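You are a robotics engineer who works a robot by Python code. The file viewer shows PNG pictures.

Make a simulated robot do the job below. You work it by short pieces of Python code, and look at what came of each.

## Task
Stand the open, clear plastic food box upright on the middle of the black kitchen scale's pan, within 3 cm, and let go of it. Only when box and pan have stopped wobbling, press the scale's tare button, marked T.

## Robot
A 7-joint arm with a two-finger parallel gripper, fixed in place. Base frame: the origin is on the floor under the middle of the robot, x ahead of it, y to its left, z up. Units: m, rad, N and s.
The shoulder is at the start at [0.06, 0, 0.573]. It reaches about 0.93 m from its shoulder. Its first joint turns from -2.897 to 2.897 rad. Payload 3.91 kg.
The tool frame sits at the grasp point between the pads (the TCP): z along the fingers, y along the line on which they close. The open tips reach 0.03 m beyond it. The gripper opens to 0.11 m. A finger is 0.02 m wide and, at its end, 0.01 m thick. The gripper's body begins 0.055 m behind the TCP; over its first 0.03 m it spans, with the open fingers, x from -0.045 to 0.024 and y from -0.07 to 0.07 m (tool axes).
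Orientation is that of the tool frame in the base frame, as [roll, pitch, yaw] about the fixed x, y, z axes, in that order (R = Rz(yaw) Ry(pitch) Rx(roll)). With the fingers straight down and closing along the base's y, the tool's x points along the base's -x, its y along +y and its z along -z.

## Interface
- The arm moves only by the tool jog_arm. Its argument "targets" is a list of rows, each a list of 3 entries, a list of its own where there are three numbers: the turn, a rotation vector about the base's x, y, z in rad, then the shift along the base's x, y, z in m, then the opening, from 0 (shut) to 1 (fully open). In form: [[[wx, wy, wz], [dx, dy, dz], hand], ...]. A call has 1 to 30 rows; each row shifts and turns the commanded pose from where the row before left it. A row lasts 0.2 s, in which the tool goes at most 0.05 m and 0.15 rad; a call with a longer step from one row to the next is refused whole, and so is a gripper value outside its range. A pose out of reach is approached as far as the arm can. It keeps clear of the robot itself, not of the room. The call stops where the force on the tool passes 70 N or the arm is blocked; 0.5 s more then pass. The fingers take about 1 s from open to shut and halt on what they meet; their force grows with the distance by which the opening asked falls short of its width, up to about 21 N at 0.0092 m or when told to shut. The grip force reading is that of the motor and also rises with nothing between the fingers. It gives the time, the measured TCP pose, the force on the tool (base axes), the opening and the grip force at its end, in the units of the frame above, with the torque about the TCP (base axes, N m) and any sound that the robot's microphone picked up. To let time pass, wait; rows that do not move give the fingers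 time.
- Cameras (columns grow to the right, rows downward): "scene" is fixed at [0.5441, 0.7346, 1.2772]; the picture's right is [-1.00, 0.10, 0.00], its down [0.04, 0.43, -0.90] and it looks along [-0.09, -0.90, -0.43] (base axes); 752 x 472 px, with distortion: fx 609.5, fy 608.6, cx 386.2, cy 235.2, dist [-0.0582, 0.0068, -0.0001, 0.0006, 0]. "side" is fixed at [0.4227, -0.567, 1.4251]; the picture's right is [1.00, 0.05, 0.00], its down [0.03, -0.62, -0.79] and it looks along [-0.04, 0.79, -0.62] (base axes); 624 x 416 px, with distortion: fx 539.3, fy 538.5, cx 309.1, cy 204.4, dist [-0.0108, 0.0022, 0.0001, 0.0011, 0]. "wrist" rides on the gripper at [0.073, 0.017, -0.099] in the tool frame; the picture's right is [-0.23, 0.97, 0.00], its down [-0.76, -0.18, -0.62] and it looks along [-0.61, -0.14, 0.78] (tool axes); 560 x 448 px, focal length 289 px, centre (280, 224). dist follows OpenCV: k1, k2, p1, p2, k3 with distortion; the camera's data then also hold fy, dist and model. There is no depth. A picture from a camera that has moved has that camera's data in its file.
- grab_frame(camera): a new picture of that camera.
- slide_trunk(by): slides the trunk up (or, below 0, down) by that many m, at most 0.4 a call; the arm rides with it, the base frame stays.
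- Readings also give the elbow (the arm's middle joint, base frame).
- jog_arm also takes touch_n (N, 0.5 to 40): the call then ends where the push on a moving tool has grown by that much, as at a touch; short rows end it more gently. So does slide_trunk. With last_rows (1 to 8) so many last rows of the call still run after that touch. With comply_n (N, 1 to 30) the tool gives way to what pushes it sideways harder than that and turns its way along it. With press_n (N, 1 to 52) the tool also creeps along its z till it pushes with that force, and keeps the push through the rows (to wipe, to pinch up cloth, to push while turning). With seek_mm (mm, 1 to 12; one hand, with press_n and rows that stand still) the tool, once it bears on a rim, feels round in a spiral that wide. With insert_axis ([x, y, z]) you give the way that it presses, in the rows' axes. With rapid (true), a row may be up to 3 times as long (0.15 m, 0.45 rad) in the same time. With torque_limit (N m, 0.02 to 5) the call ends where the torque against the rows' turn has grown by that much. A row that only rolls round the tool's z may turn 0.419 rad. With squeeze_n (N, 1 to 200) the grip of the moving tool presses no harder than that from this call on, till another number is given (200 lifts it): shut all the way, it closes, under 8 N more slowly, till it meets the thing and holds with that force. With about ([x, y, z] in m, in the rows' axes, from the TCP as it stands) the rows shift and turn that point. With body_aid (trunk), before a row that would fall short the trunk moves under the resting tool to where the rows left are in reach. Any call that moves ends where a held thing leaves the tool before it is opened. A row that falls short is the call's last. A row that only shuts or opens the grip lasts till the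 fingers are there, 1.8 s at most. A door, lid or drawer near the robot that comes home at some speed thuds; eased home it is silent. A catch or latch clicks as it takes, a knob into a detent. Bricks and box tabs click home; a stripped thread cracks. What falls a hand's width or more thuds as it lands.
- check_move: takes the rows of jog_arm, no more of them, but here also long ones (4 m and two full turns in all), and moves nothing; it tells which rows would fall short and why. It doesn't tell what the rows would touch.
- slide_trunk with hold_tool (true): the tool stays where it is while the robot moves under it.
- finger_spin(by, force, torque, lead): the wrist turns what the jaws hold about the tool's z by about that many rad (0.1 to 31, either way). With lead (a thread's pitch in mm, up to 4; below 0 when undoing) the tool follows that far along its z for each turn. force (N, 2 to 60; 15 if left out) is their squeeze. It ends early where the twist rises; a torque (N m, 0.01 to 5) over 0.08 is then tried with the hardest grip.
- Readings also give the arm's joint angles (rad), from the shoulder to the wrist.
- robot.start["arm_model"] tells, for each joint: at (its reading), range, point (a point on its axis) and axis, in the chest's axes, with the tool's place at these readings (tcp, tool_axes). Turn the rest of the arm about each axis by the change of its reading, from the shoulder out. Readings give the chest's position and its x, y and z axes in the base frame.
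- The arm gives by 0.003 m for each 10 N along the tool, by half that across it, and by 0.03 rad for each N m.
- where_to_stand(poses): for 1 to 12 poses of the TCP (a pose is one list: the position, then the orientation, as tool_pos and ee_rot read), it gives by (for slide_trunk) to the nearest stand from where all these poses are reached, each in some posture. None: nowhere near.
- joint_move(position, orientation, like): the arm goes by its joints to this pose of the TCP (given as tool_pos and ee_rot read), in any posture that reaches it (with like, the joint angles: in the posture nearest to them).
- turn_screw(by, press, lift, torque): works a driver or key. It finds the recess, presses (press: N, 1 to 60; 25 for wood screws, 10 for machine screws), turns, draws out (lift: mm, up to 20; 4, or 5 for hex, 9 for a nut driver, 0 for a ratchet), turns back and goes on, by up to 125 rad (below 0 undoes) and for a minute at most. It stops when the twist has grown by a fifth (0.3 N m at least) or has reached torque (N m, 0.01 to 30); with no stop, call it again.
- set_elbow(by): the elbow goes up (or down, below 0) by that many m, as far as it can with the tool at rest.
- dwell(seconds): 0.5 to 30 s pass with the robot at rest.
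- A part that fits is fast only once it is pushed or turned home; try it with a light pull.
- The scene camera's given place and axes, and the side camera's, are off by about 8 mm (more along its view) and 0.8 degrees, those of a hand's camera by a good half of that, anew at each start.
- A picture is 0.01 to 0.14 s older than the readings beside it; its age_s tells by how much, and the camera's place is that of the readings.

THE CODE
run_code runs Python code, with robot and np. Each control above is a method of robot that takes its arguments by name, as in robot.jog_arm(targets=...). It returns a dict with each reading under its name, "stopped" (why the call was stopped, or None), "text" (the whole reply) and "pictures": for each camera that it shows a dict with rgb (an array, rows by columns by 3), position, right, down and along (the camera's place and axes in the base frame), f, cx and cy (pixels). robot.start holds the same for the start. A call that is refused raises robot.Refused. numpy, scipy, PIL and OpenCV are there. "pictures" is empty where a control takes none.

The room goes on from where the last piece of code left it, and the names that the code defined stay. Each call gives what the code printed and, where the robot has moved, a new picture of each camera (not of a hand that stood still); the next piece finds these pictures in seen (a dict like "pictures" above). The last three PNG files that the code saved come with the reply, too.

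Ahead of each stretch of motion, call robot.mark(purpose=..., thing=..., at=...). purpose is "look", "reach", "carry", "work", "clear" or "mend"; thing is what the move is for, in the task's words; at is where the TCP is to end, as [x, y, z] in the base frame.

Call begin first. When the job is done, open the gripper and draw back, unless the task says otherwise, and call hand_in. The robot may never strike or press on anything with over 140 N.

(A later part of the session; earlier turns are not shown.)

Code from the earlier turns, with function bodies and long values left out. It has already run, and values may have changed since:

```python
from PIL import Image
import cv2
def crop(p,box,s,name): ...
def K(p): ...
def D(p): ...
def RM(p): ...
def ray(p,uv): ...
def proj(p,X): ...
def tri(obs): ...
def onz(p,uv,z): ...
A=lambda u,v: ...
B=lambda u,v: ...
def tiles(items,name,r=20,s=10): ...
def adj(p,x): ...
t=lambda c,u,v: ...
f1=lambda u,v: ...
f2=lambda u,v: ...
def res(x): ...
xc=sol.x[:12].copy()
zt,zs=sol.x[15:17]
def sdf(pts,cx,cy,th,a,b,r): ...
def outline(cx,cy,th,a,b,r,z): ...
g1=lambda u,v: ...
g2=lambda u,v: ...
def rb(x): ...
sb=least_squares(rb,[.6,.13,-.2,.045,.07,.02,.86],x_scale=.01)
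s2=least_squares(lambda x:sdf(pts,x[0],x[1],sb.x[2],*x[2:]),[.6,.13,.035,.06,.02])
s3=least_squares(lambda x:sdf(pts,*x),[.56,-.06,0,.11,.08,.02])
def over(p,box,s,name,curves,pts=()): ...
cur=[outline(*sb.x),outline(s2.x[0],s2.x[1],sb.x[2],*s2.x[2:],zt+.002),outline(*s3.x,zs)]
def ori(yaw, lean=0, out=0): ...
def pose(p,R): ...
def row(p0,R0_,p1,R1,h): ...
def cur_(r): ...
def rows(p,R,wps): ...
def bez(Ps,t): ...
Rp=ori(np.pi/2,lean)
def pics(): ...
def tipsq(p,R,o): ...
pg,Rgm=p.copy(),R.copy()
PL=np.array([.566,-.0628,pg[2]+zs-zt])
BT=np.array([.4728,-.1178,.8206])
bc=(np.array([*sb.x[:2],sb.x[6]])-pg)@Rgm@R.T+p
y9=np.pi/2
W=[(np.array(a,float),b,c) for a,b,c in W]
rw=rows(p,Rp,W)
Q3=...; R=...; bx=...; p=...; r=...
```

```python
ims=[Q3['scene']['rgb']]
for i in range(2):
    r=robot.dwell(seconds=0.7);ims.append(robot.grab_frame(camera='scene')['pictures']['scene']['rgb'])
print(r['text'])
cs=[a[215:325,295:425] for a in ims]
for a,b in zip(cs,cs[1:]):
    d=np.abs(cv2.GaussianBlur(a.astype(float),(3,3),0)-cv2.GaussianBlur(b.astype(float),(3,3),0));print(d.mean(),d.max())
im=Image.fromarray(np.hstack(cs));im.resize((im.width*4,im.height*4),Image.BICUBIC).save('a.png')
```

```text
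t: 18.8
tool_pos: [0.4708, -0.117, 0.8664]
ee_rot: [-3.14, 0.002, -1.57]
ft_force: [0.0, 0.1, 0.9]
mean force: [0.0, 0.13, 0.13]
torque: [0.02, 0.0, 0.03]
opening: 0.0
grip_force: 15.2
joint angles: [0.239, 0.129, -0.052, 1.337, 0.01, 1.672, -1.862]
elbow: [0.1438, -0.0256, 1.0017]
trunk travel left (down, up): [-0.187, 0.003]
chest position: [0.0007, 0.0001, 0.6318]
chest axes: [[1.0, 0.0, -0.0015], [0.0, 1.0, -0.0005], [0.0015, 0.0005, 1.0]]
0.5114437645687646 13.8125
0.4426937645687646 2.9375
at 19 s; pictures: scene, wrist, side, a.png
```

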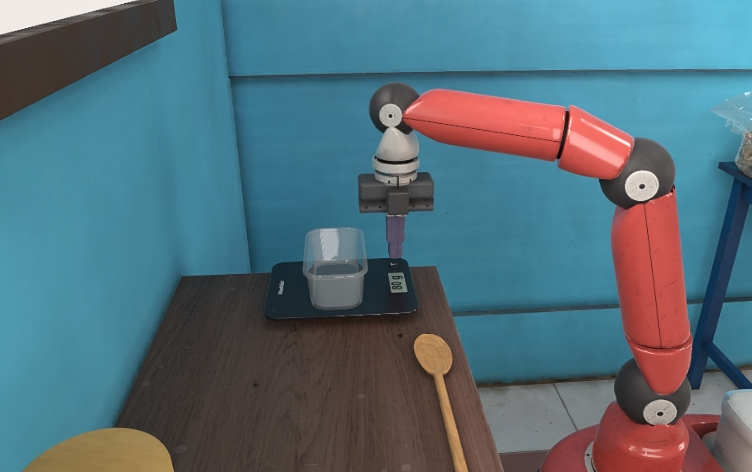

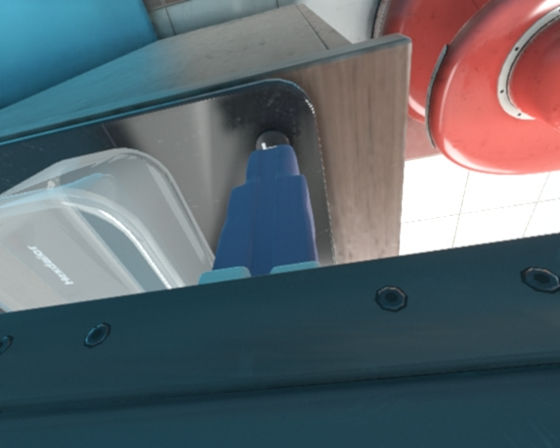

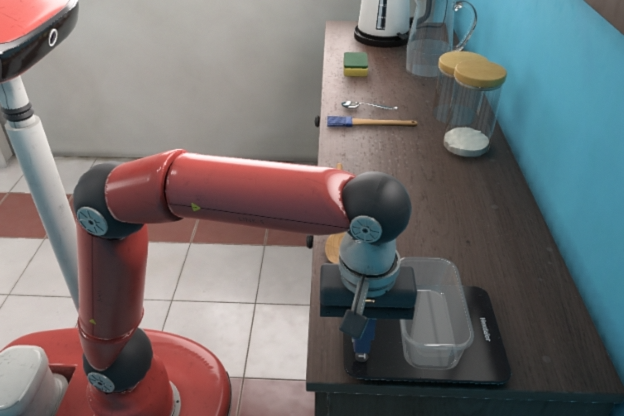

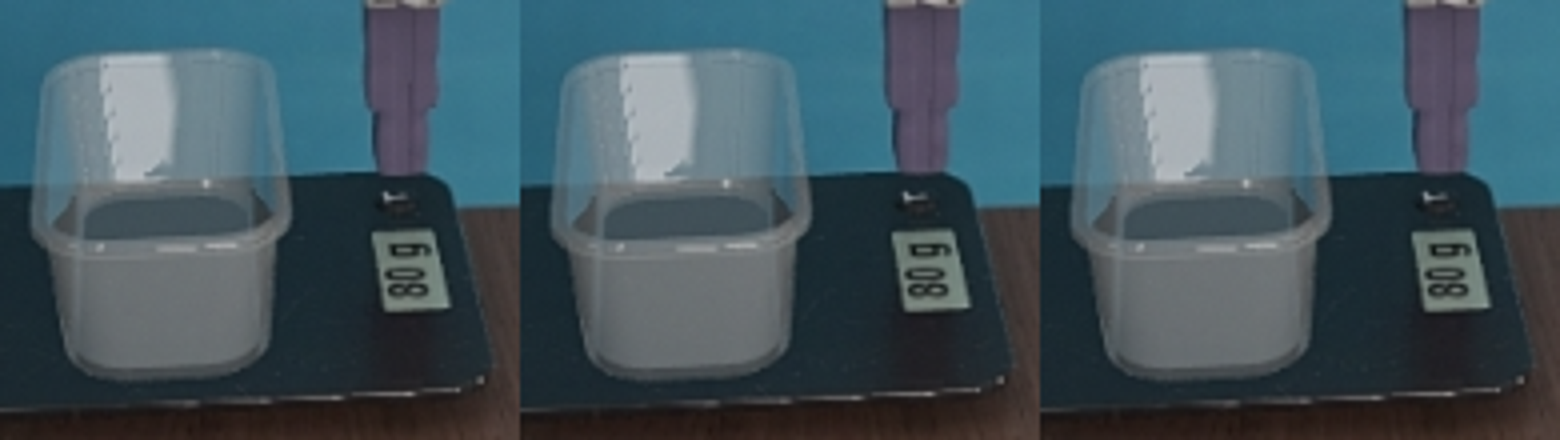

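```python
robot.mark(purpose="work",thing="scale's tare button, marked T",at=[.4728,-.1178,.849])
rw=[[[0,0,0],[.001,-.0004,-.005],0],[[0,0,0],[.0005,-.0003,-.005],0],[[0,0,0],[0,0,-.003],0]]+[[[0,0,0],[0,0,-.0015],0]]*7+[[[0,0,0],[0,0,.008],0],[[0,0,0],[0,0,.012],0]]
r=robot.jog_arm(targets=rw,touch_n=5,last_rows=2);print(r['text'])
p,R=cur_(r)
crop(robot.grab_frame(camera='scene')['pictures']['scene'],(255,200,435,335),6,'a.png')
```

```text
t: 22.0
tool_pos: [0.4741, -0.1193, 0.8698]
ee_rot: [-3.14, 0.002, -1.57]
ft_force: [-0.6, 0.1, 0.4]
torque: [-0.01, -0.03, 0.01]
opening: 0.0
grip_force: 15.0
joint angles: [0.241, 0.138, -0.052, 1.319, 0.01, 1.682, -1.864]
elbow: [0.1463, -0.0228, 0.9985]
joints allow a turn about the tool's z of: [4.887, -1.047]
a touch in row 9; it went on from row 11
trunk travel left (down, up): [-0.187, 0.003]
chest position: [0.0007, 0.0001, 0.6317]
chest axes: [[1.0, -0.0001, -0.0016], [0.0001, 1.0, -0.0006], [0.0016, 0.0006, 1.0]]
heard: click
at 22 s; pictures: scene, wrist, side, a.png
```

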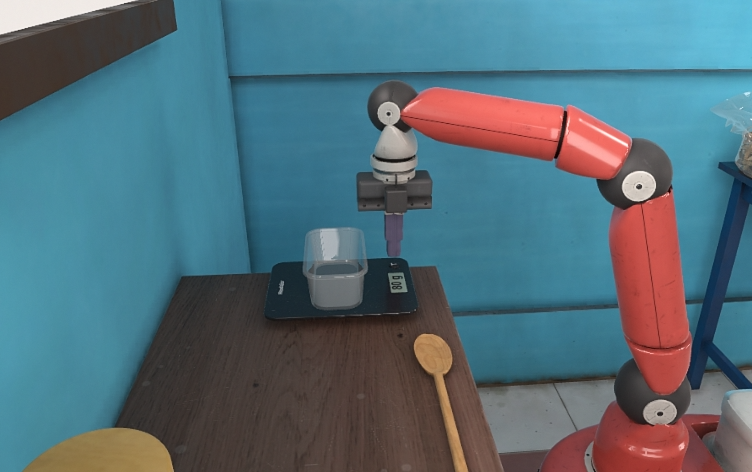

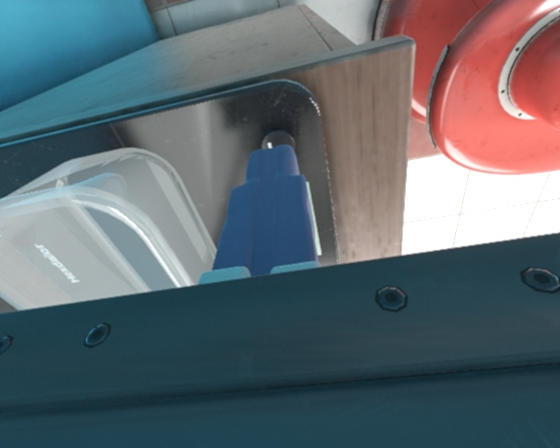

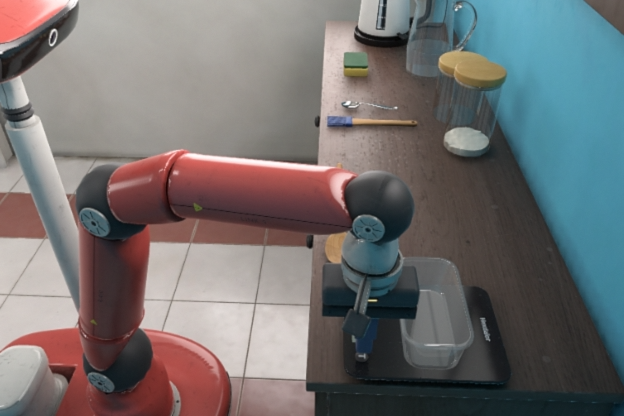

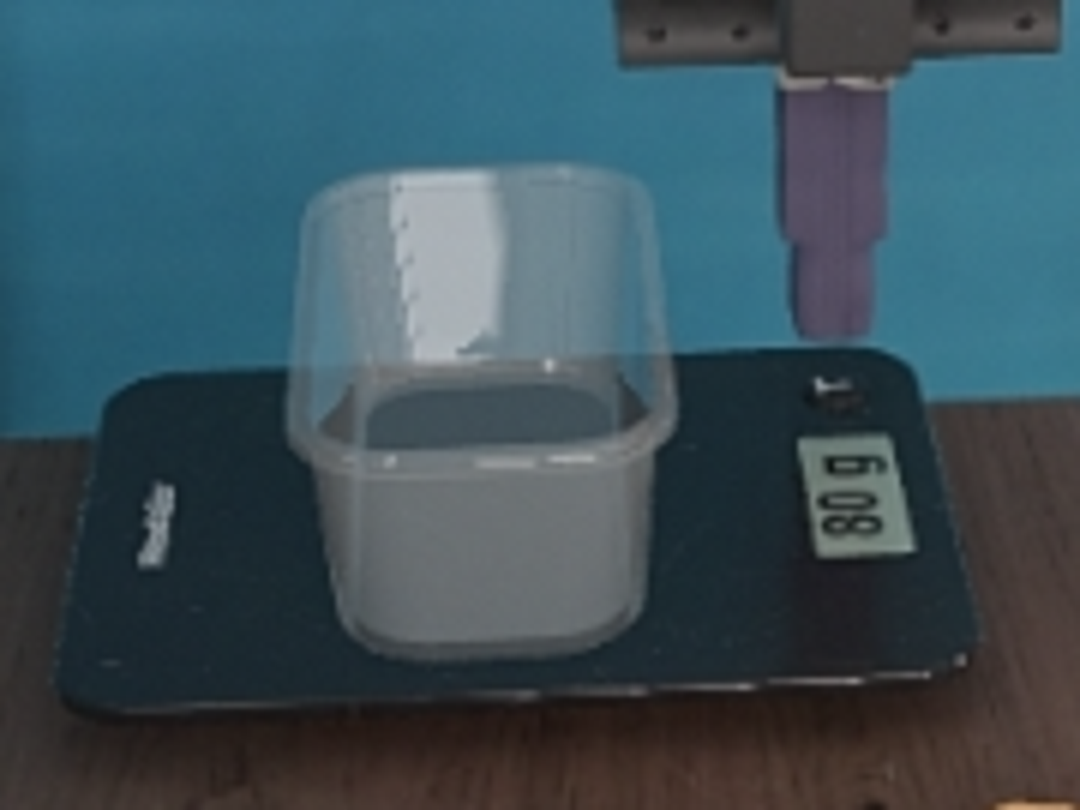

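```python
r=robot.dwell(seconds=1.0);print(r['text'])
crop(robot.grab_frame(camera='scene')['pictures']['scene'],(255,200,435,335),6,'a.png')
```

```text
t: 23.0
tool_pos: [0.474, -0.1193, 0.8697]
ee_rot: [-3.14, 0.002, -1.57]
ft_force: [0.2, 0.3, -0.7]
mean force: [0.1, -0.04, -0.05]
torque: [0.01, 0.0, -0.01]
opening: 0.0
grip_force: 14.6
joint angles: [0.241, 0.138, -0.052, 1.319, 0.01, 1.682, -1.864]
elbow: [0.1463, -0.0228, 0.9985]
trunk travel left (down, up): [-0.187, 0.003]
chest position: [0.0007, 0.0001, 0.6318]
chest axes: [[1.0, 0.0, -0.0015], [0.0, 1.0, -0.0005], [0.0015, 0.0005, 1.0]]
at 23 s; pictures: scene, wrist, side, a.png
```

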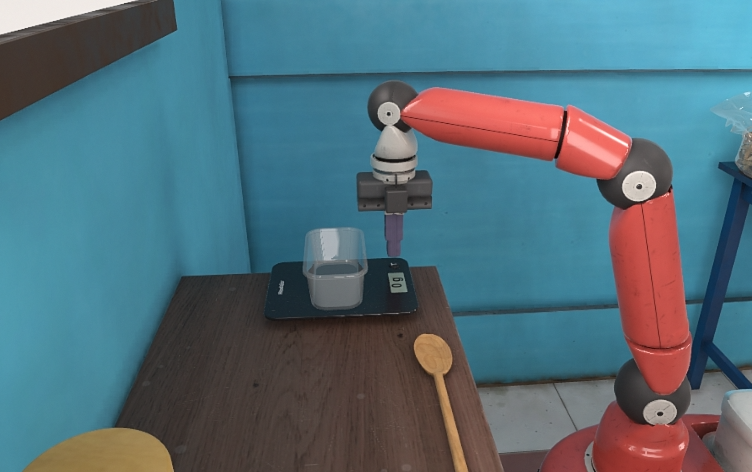

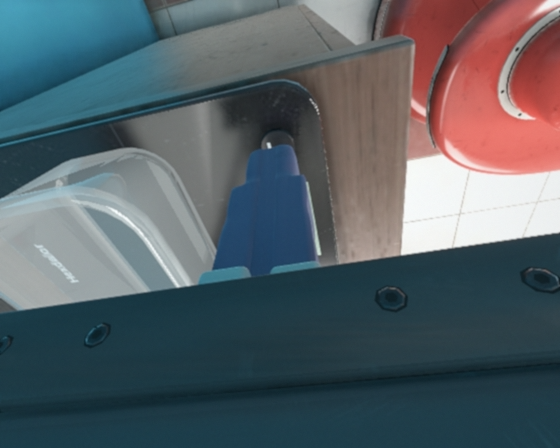

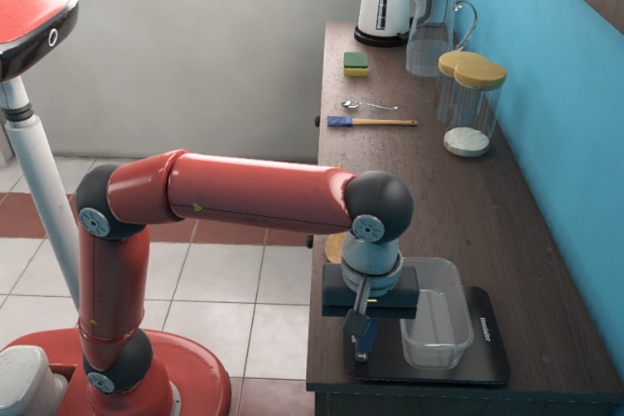

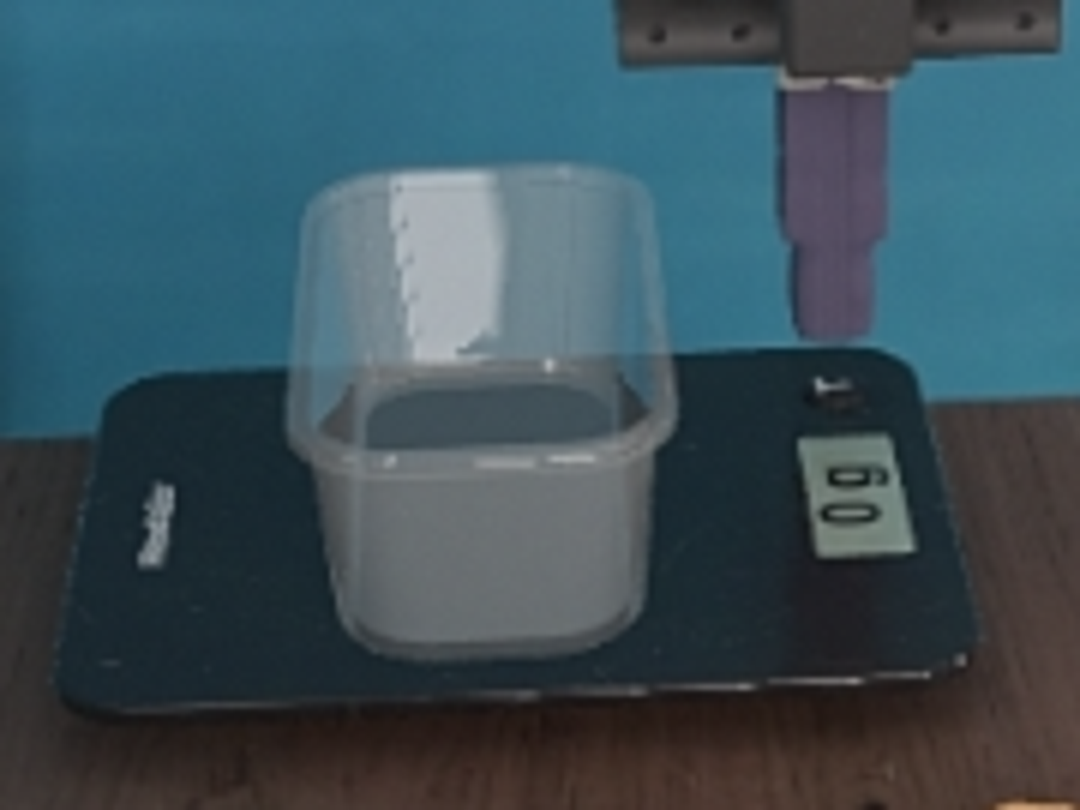

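```python
st=[([-.004,0,.012],0),([-.014,.001,.022],0),([-.024,.003,.022],.2),([-.028,.004,.016],.45),([-.022,.004,.01],.7),([-.012,.002,.005],.95),([-.004,.001,.002],1)]
rw=[[[0,0,0],d,h] for d,h in st];e=p+np.sum([d for d,h in st],0)
c=robot.check_move(targets=rw)['text'];print(c)
if 'every row' in c:
    robot.mark(purpose="clear",thing="black kitchen scale",at=e.tolist())
    r=robot.jog_arm(targets=rw);print(r['text'])
    Q=pics()
    over(adj(Q['scene'],xc[:6]),(255,200,435,335),6,'a.png',bx+cur[2:]);over(adj(Q['side'],xc[6:]),(330,240,530,400),5,'b.png',bx+cur[2:],[[*s3.x[:2],zs]])
    print('offset',bc[:2]-s3.x[:2])
```

```text
every row is in reach
t: 25.4
tool_pos: [0.3661, -0.1038, 0.9574]
ee_rot: [-3.141, -0.001, -1.569]
ft_force: [0.0, -1.7, 0.4]
torque: [-0.01, -0.01, -0.01]
opening: 0.1099
grip_force: 0.0
joint angles: [0.255, -0.073, -0.066, 1.295, -0.007, 1.918, -1.895]
elbow: [0.0669, -0.005, 1.0119]
joints allow a turn about the tool's z of: [4.887, -1.047]
trunk travel left (down, up): [-0.187, 0.003]
chest position: [0.0002, 0.0002, 0.6318]
chest axes: [[1.0, 0.0, -0.0008], [0.0, 1.0, -0.0007], [0.0008, 0.0007, 1.0]]
offset [ 0.0055 -0.0002]
at 25 s; pictures: scene, wrist, side, a.png, b.png
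```

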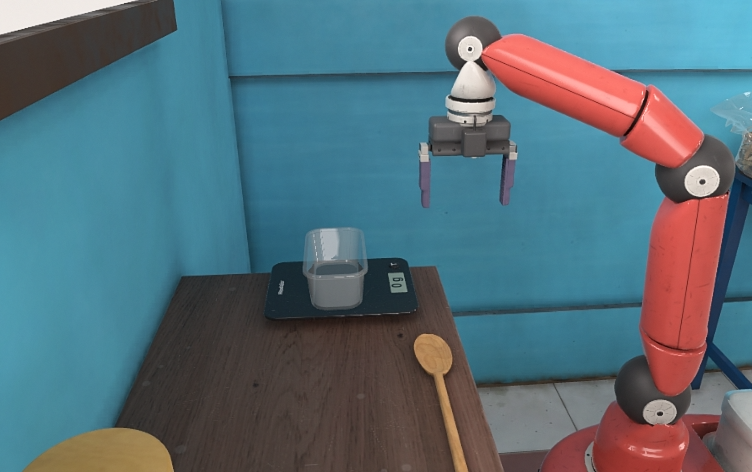

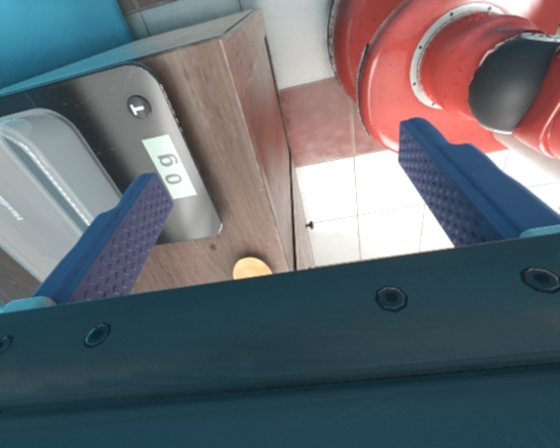

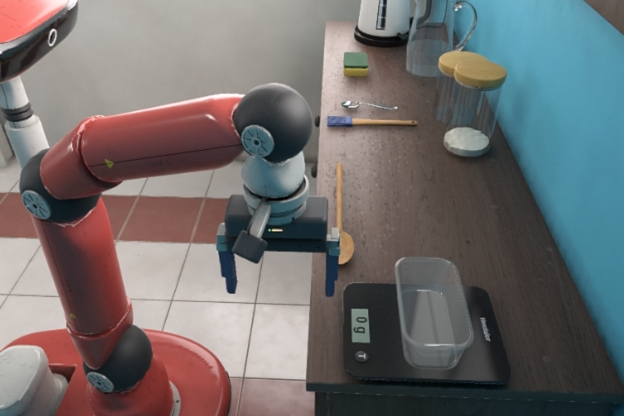

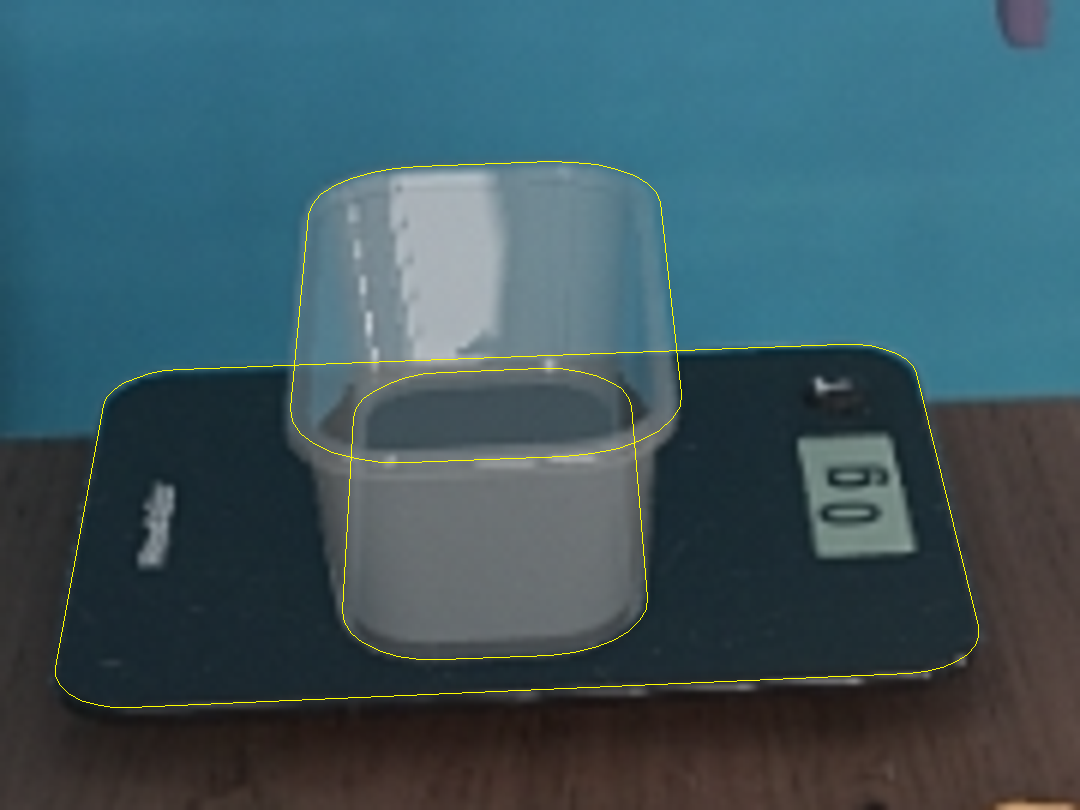

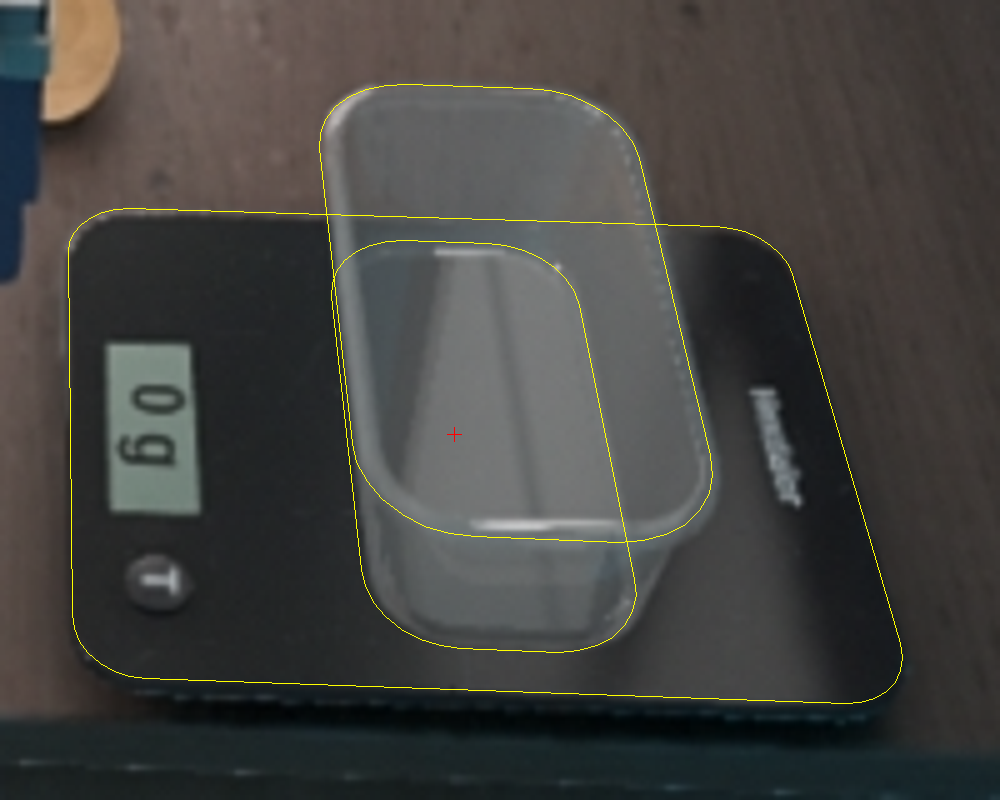

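Request:
hand_in()

```text
Handed in.
```

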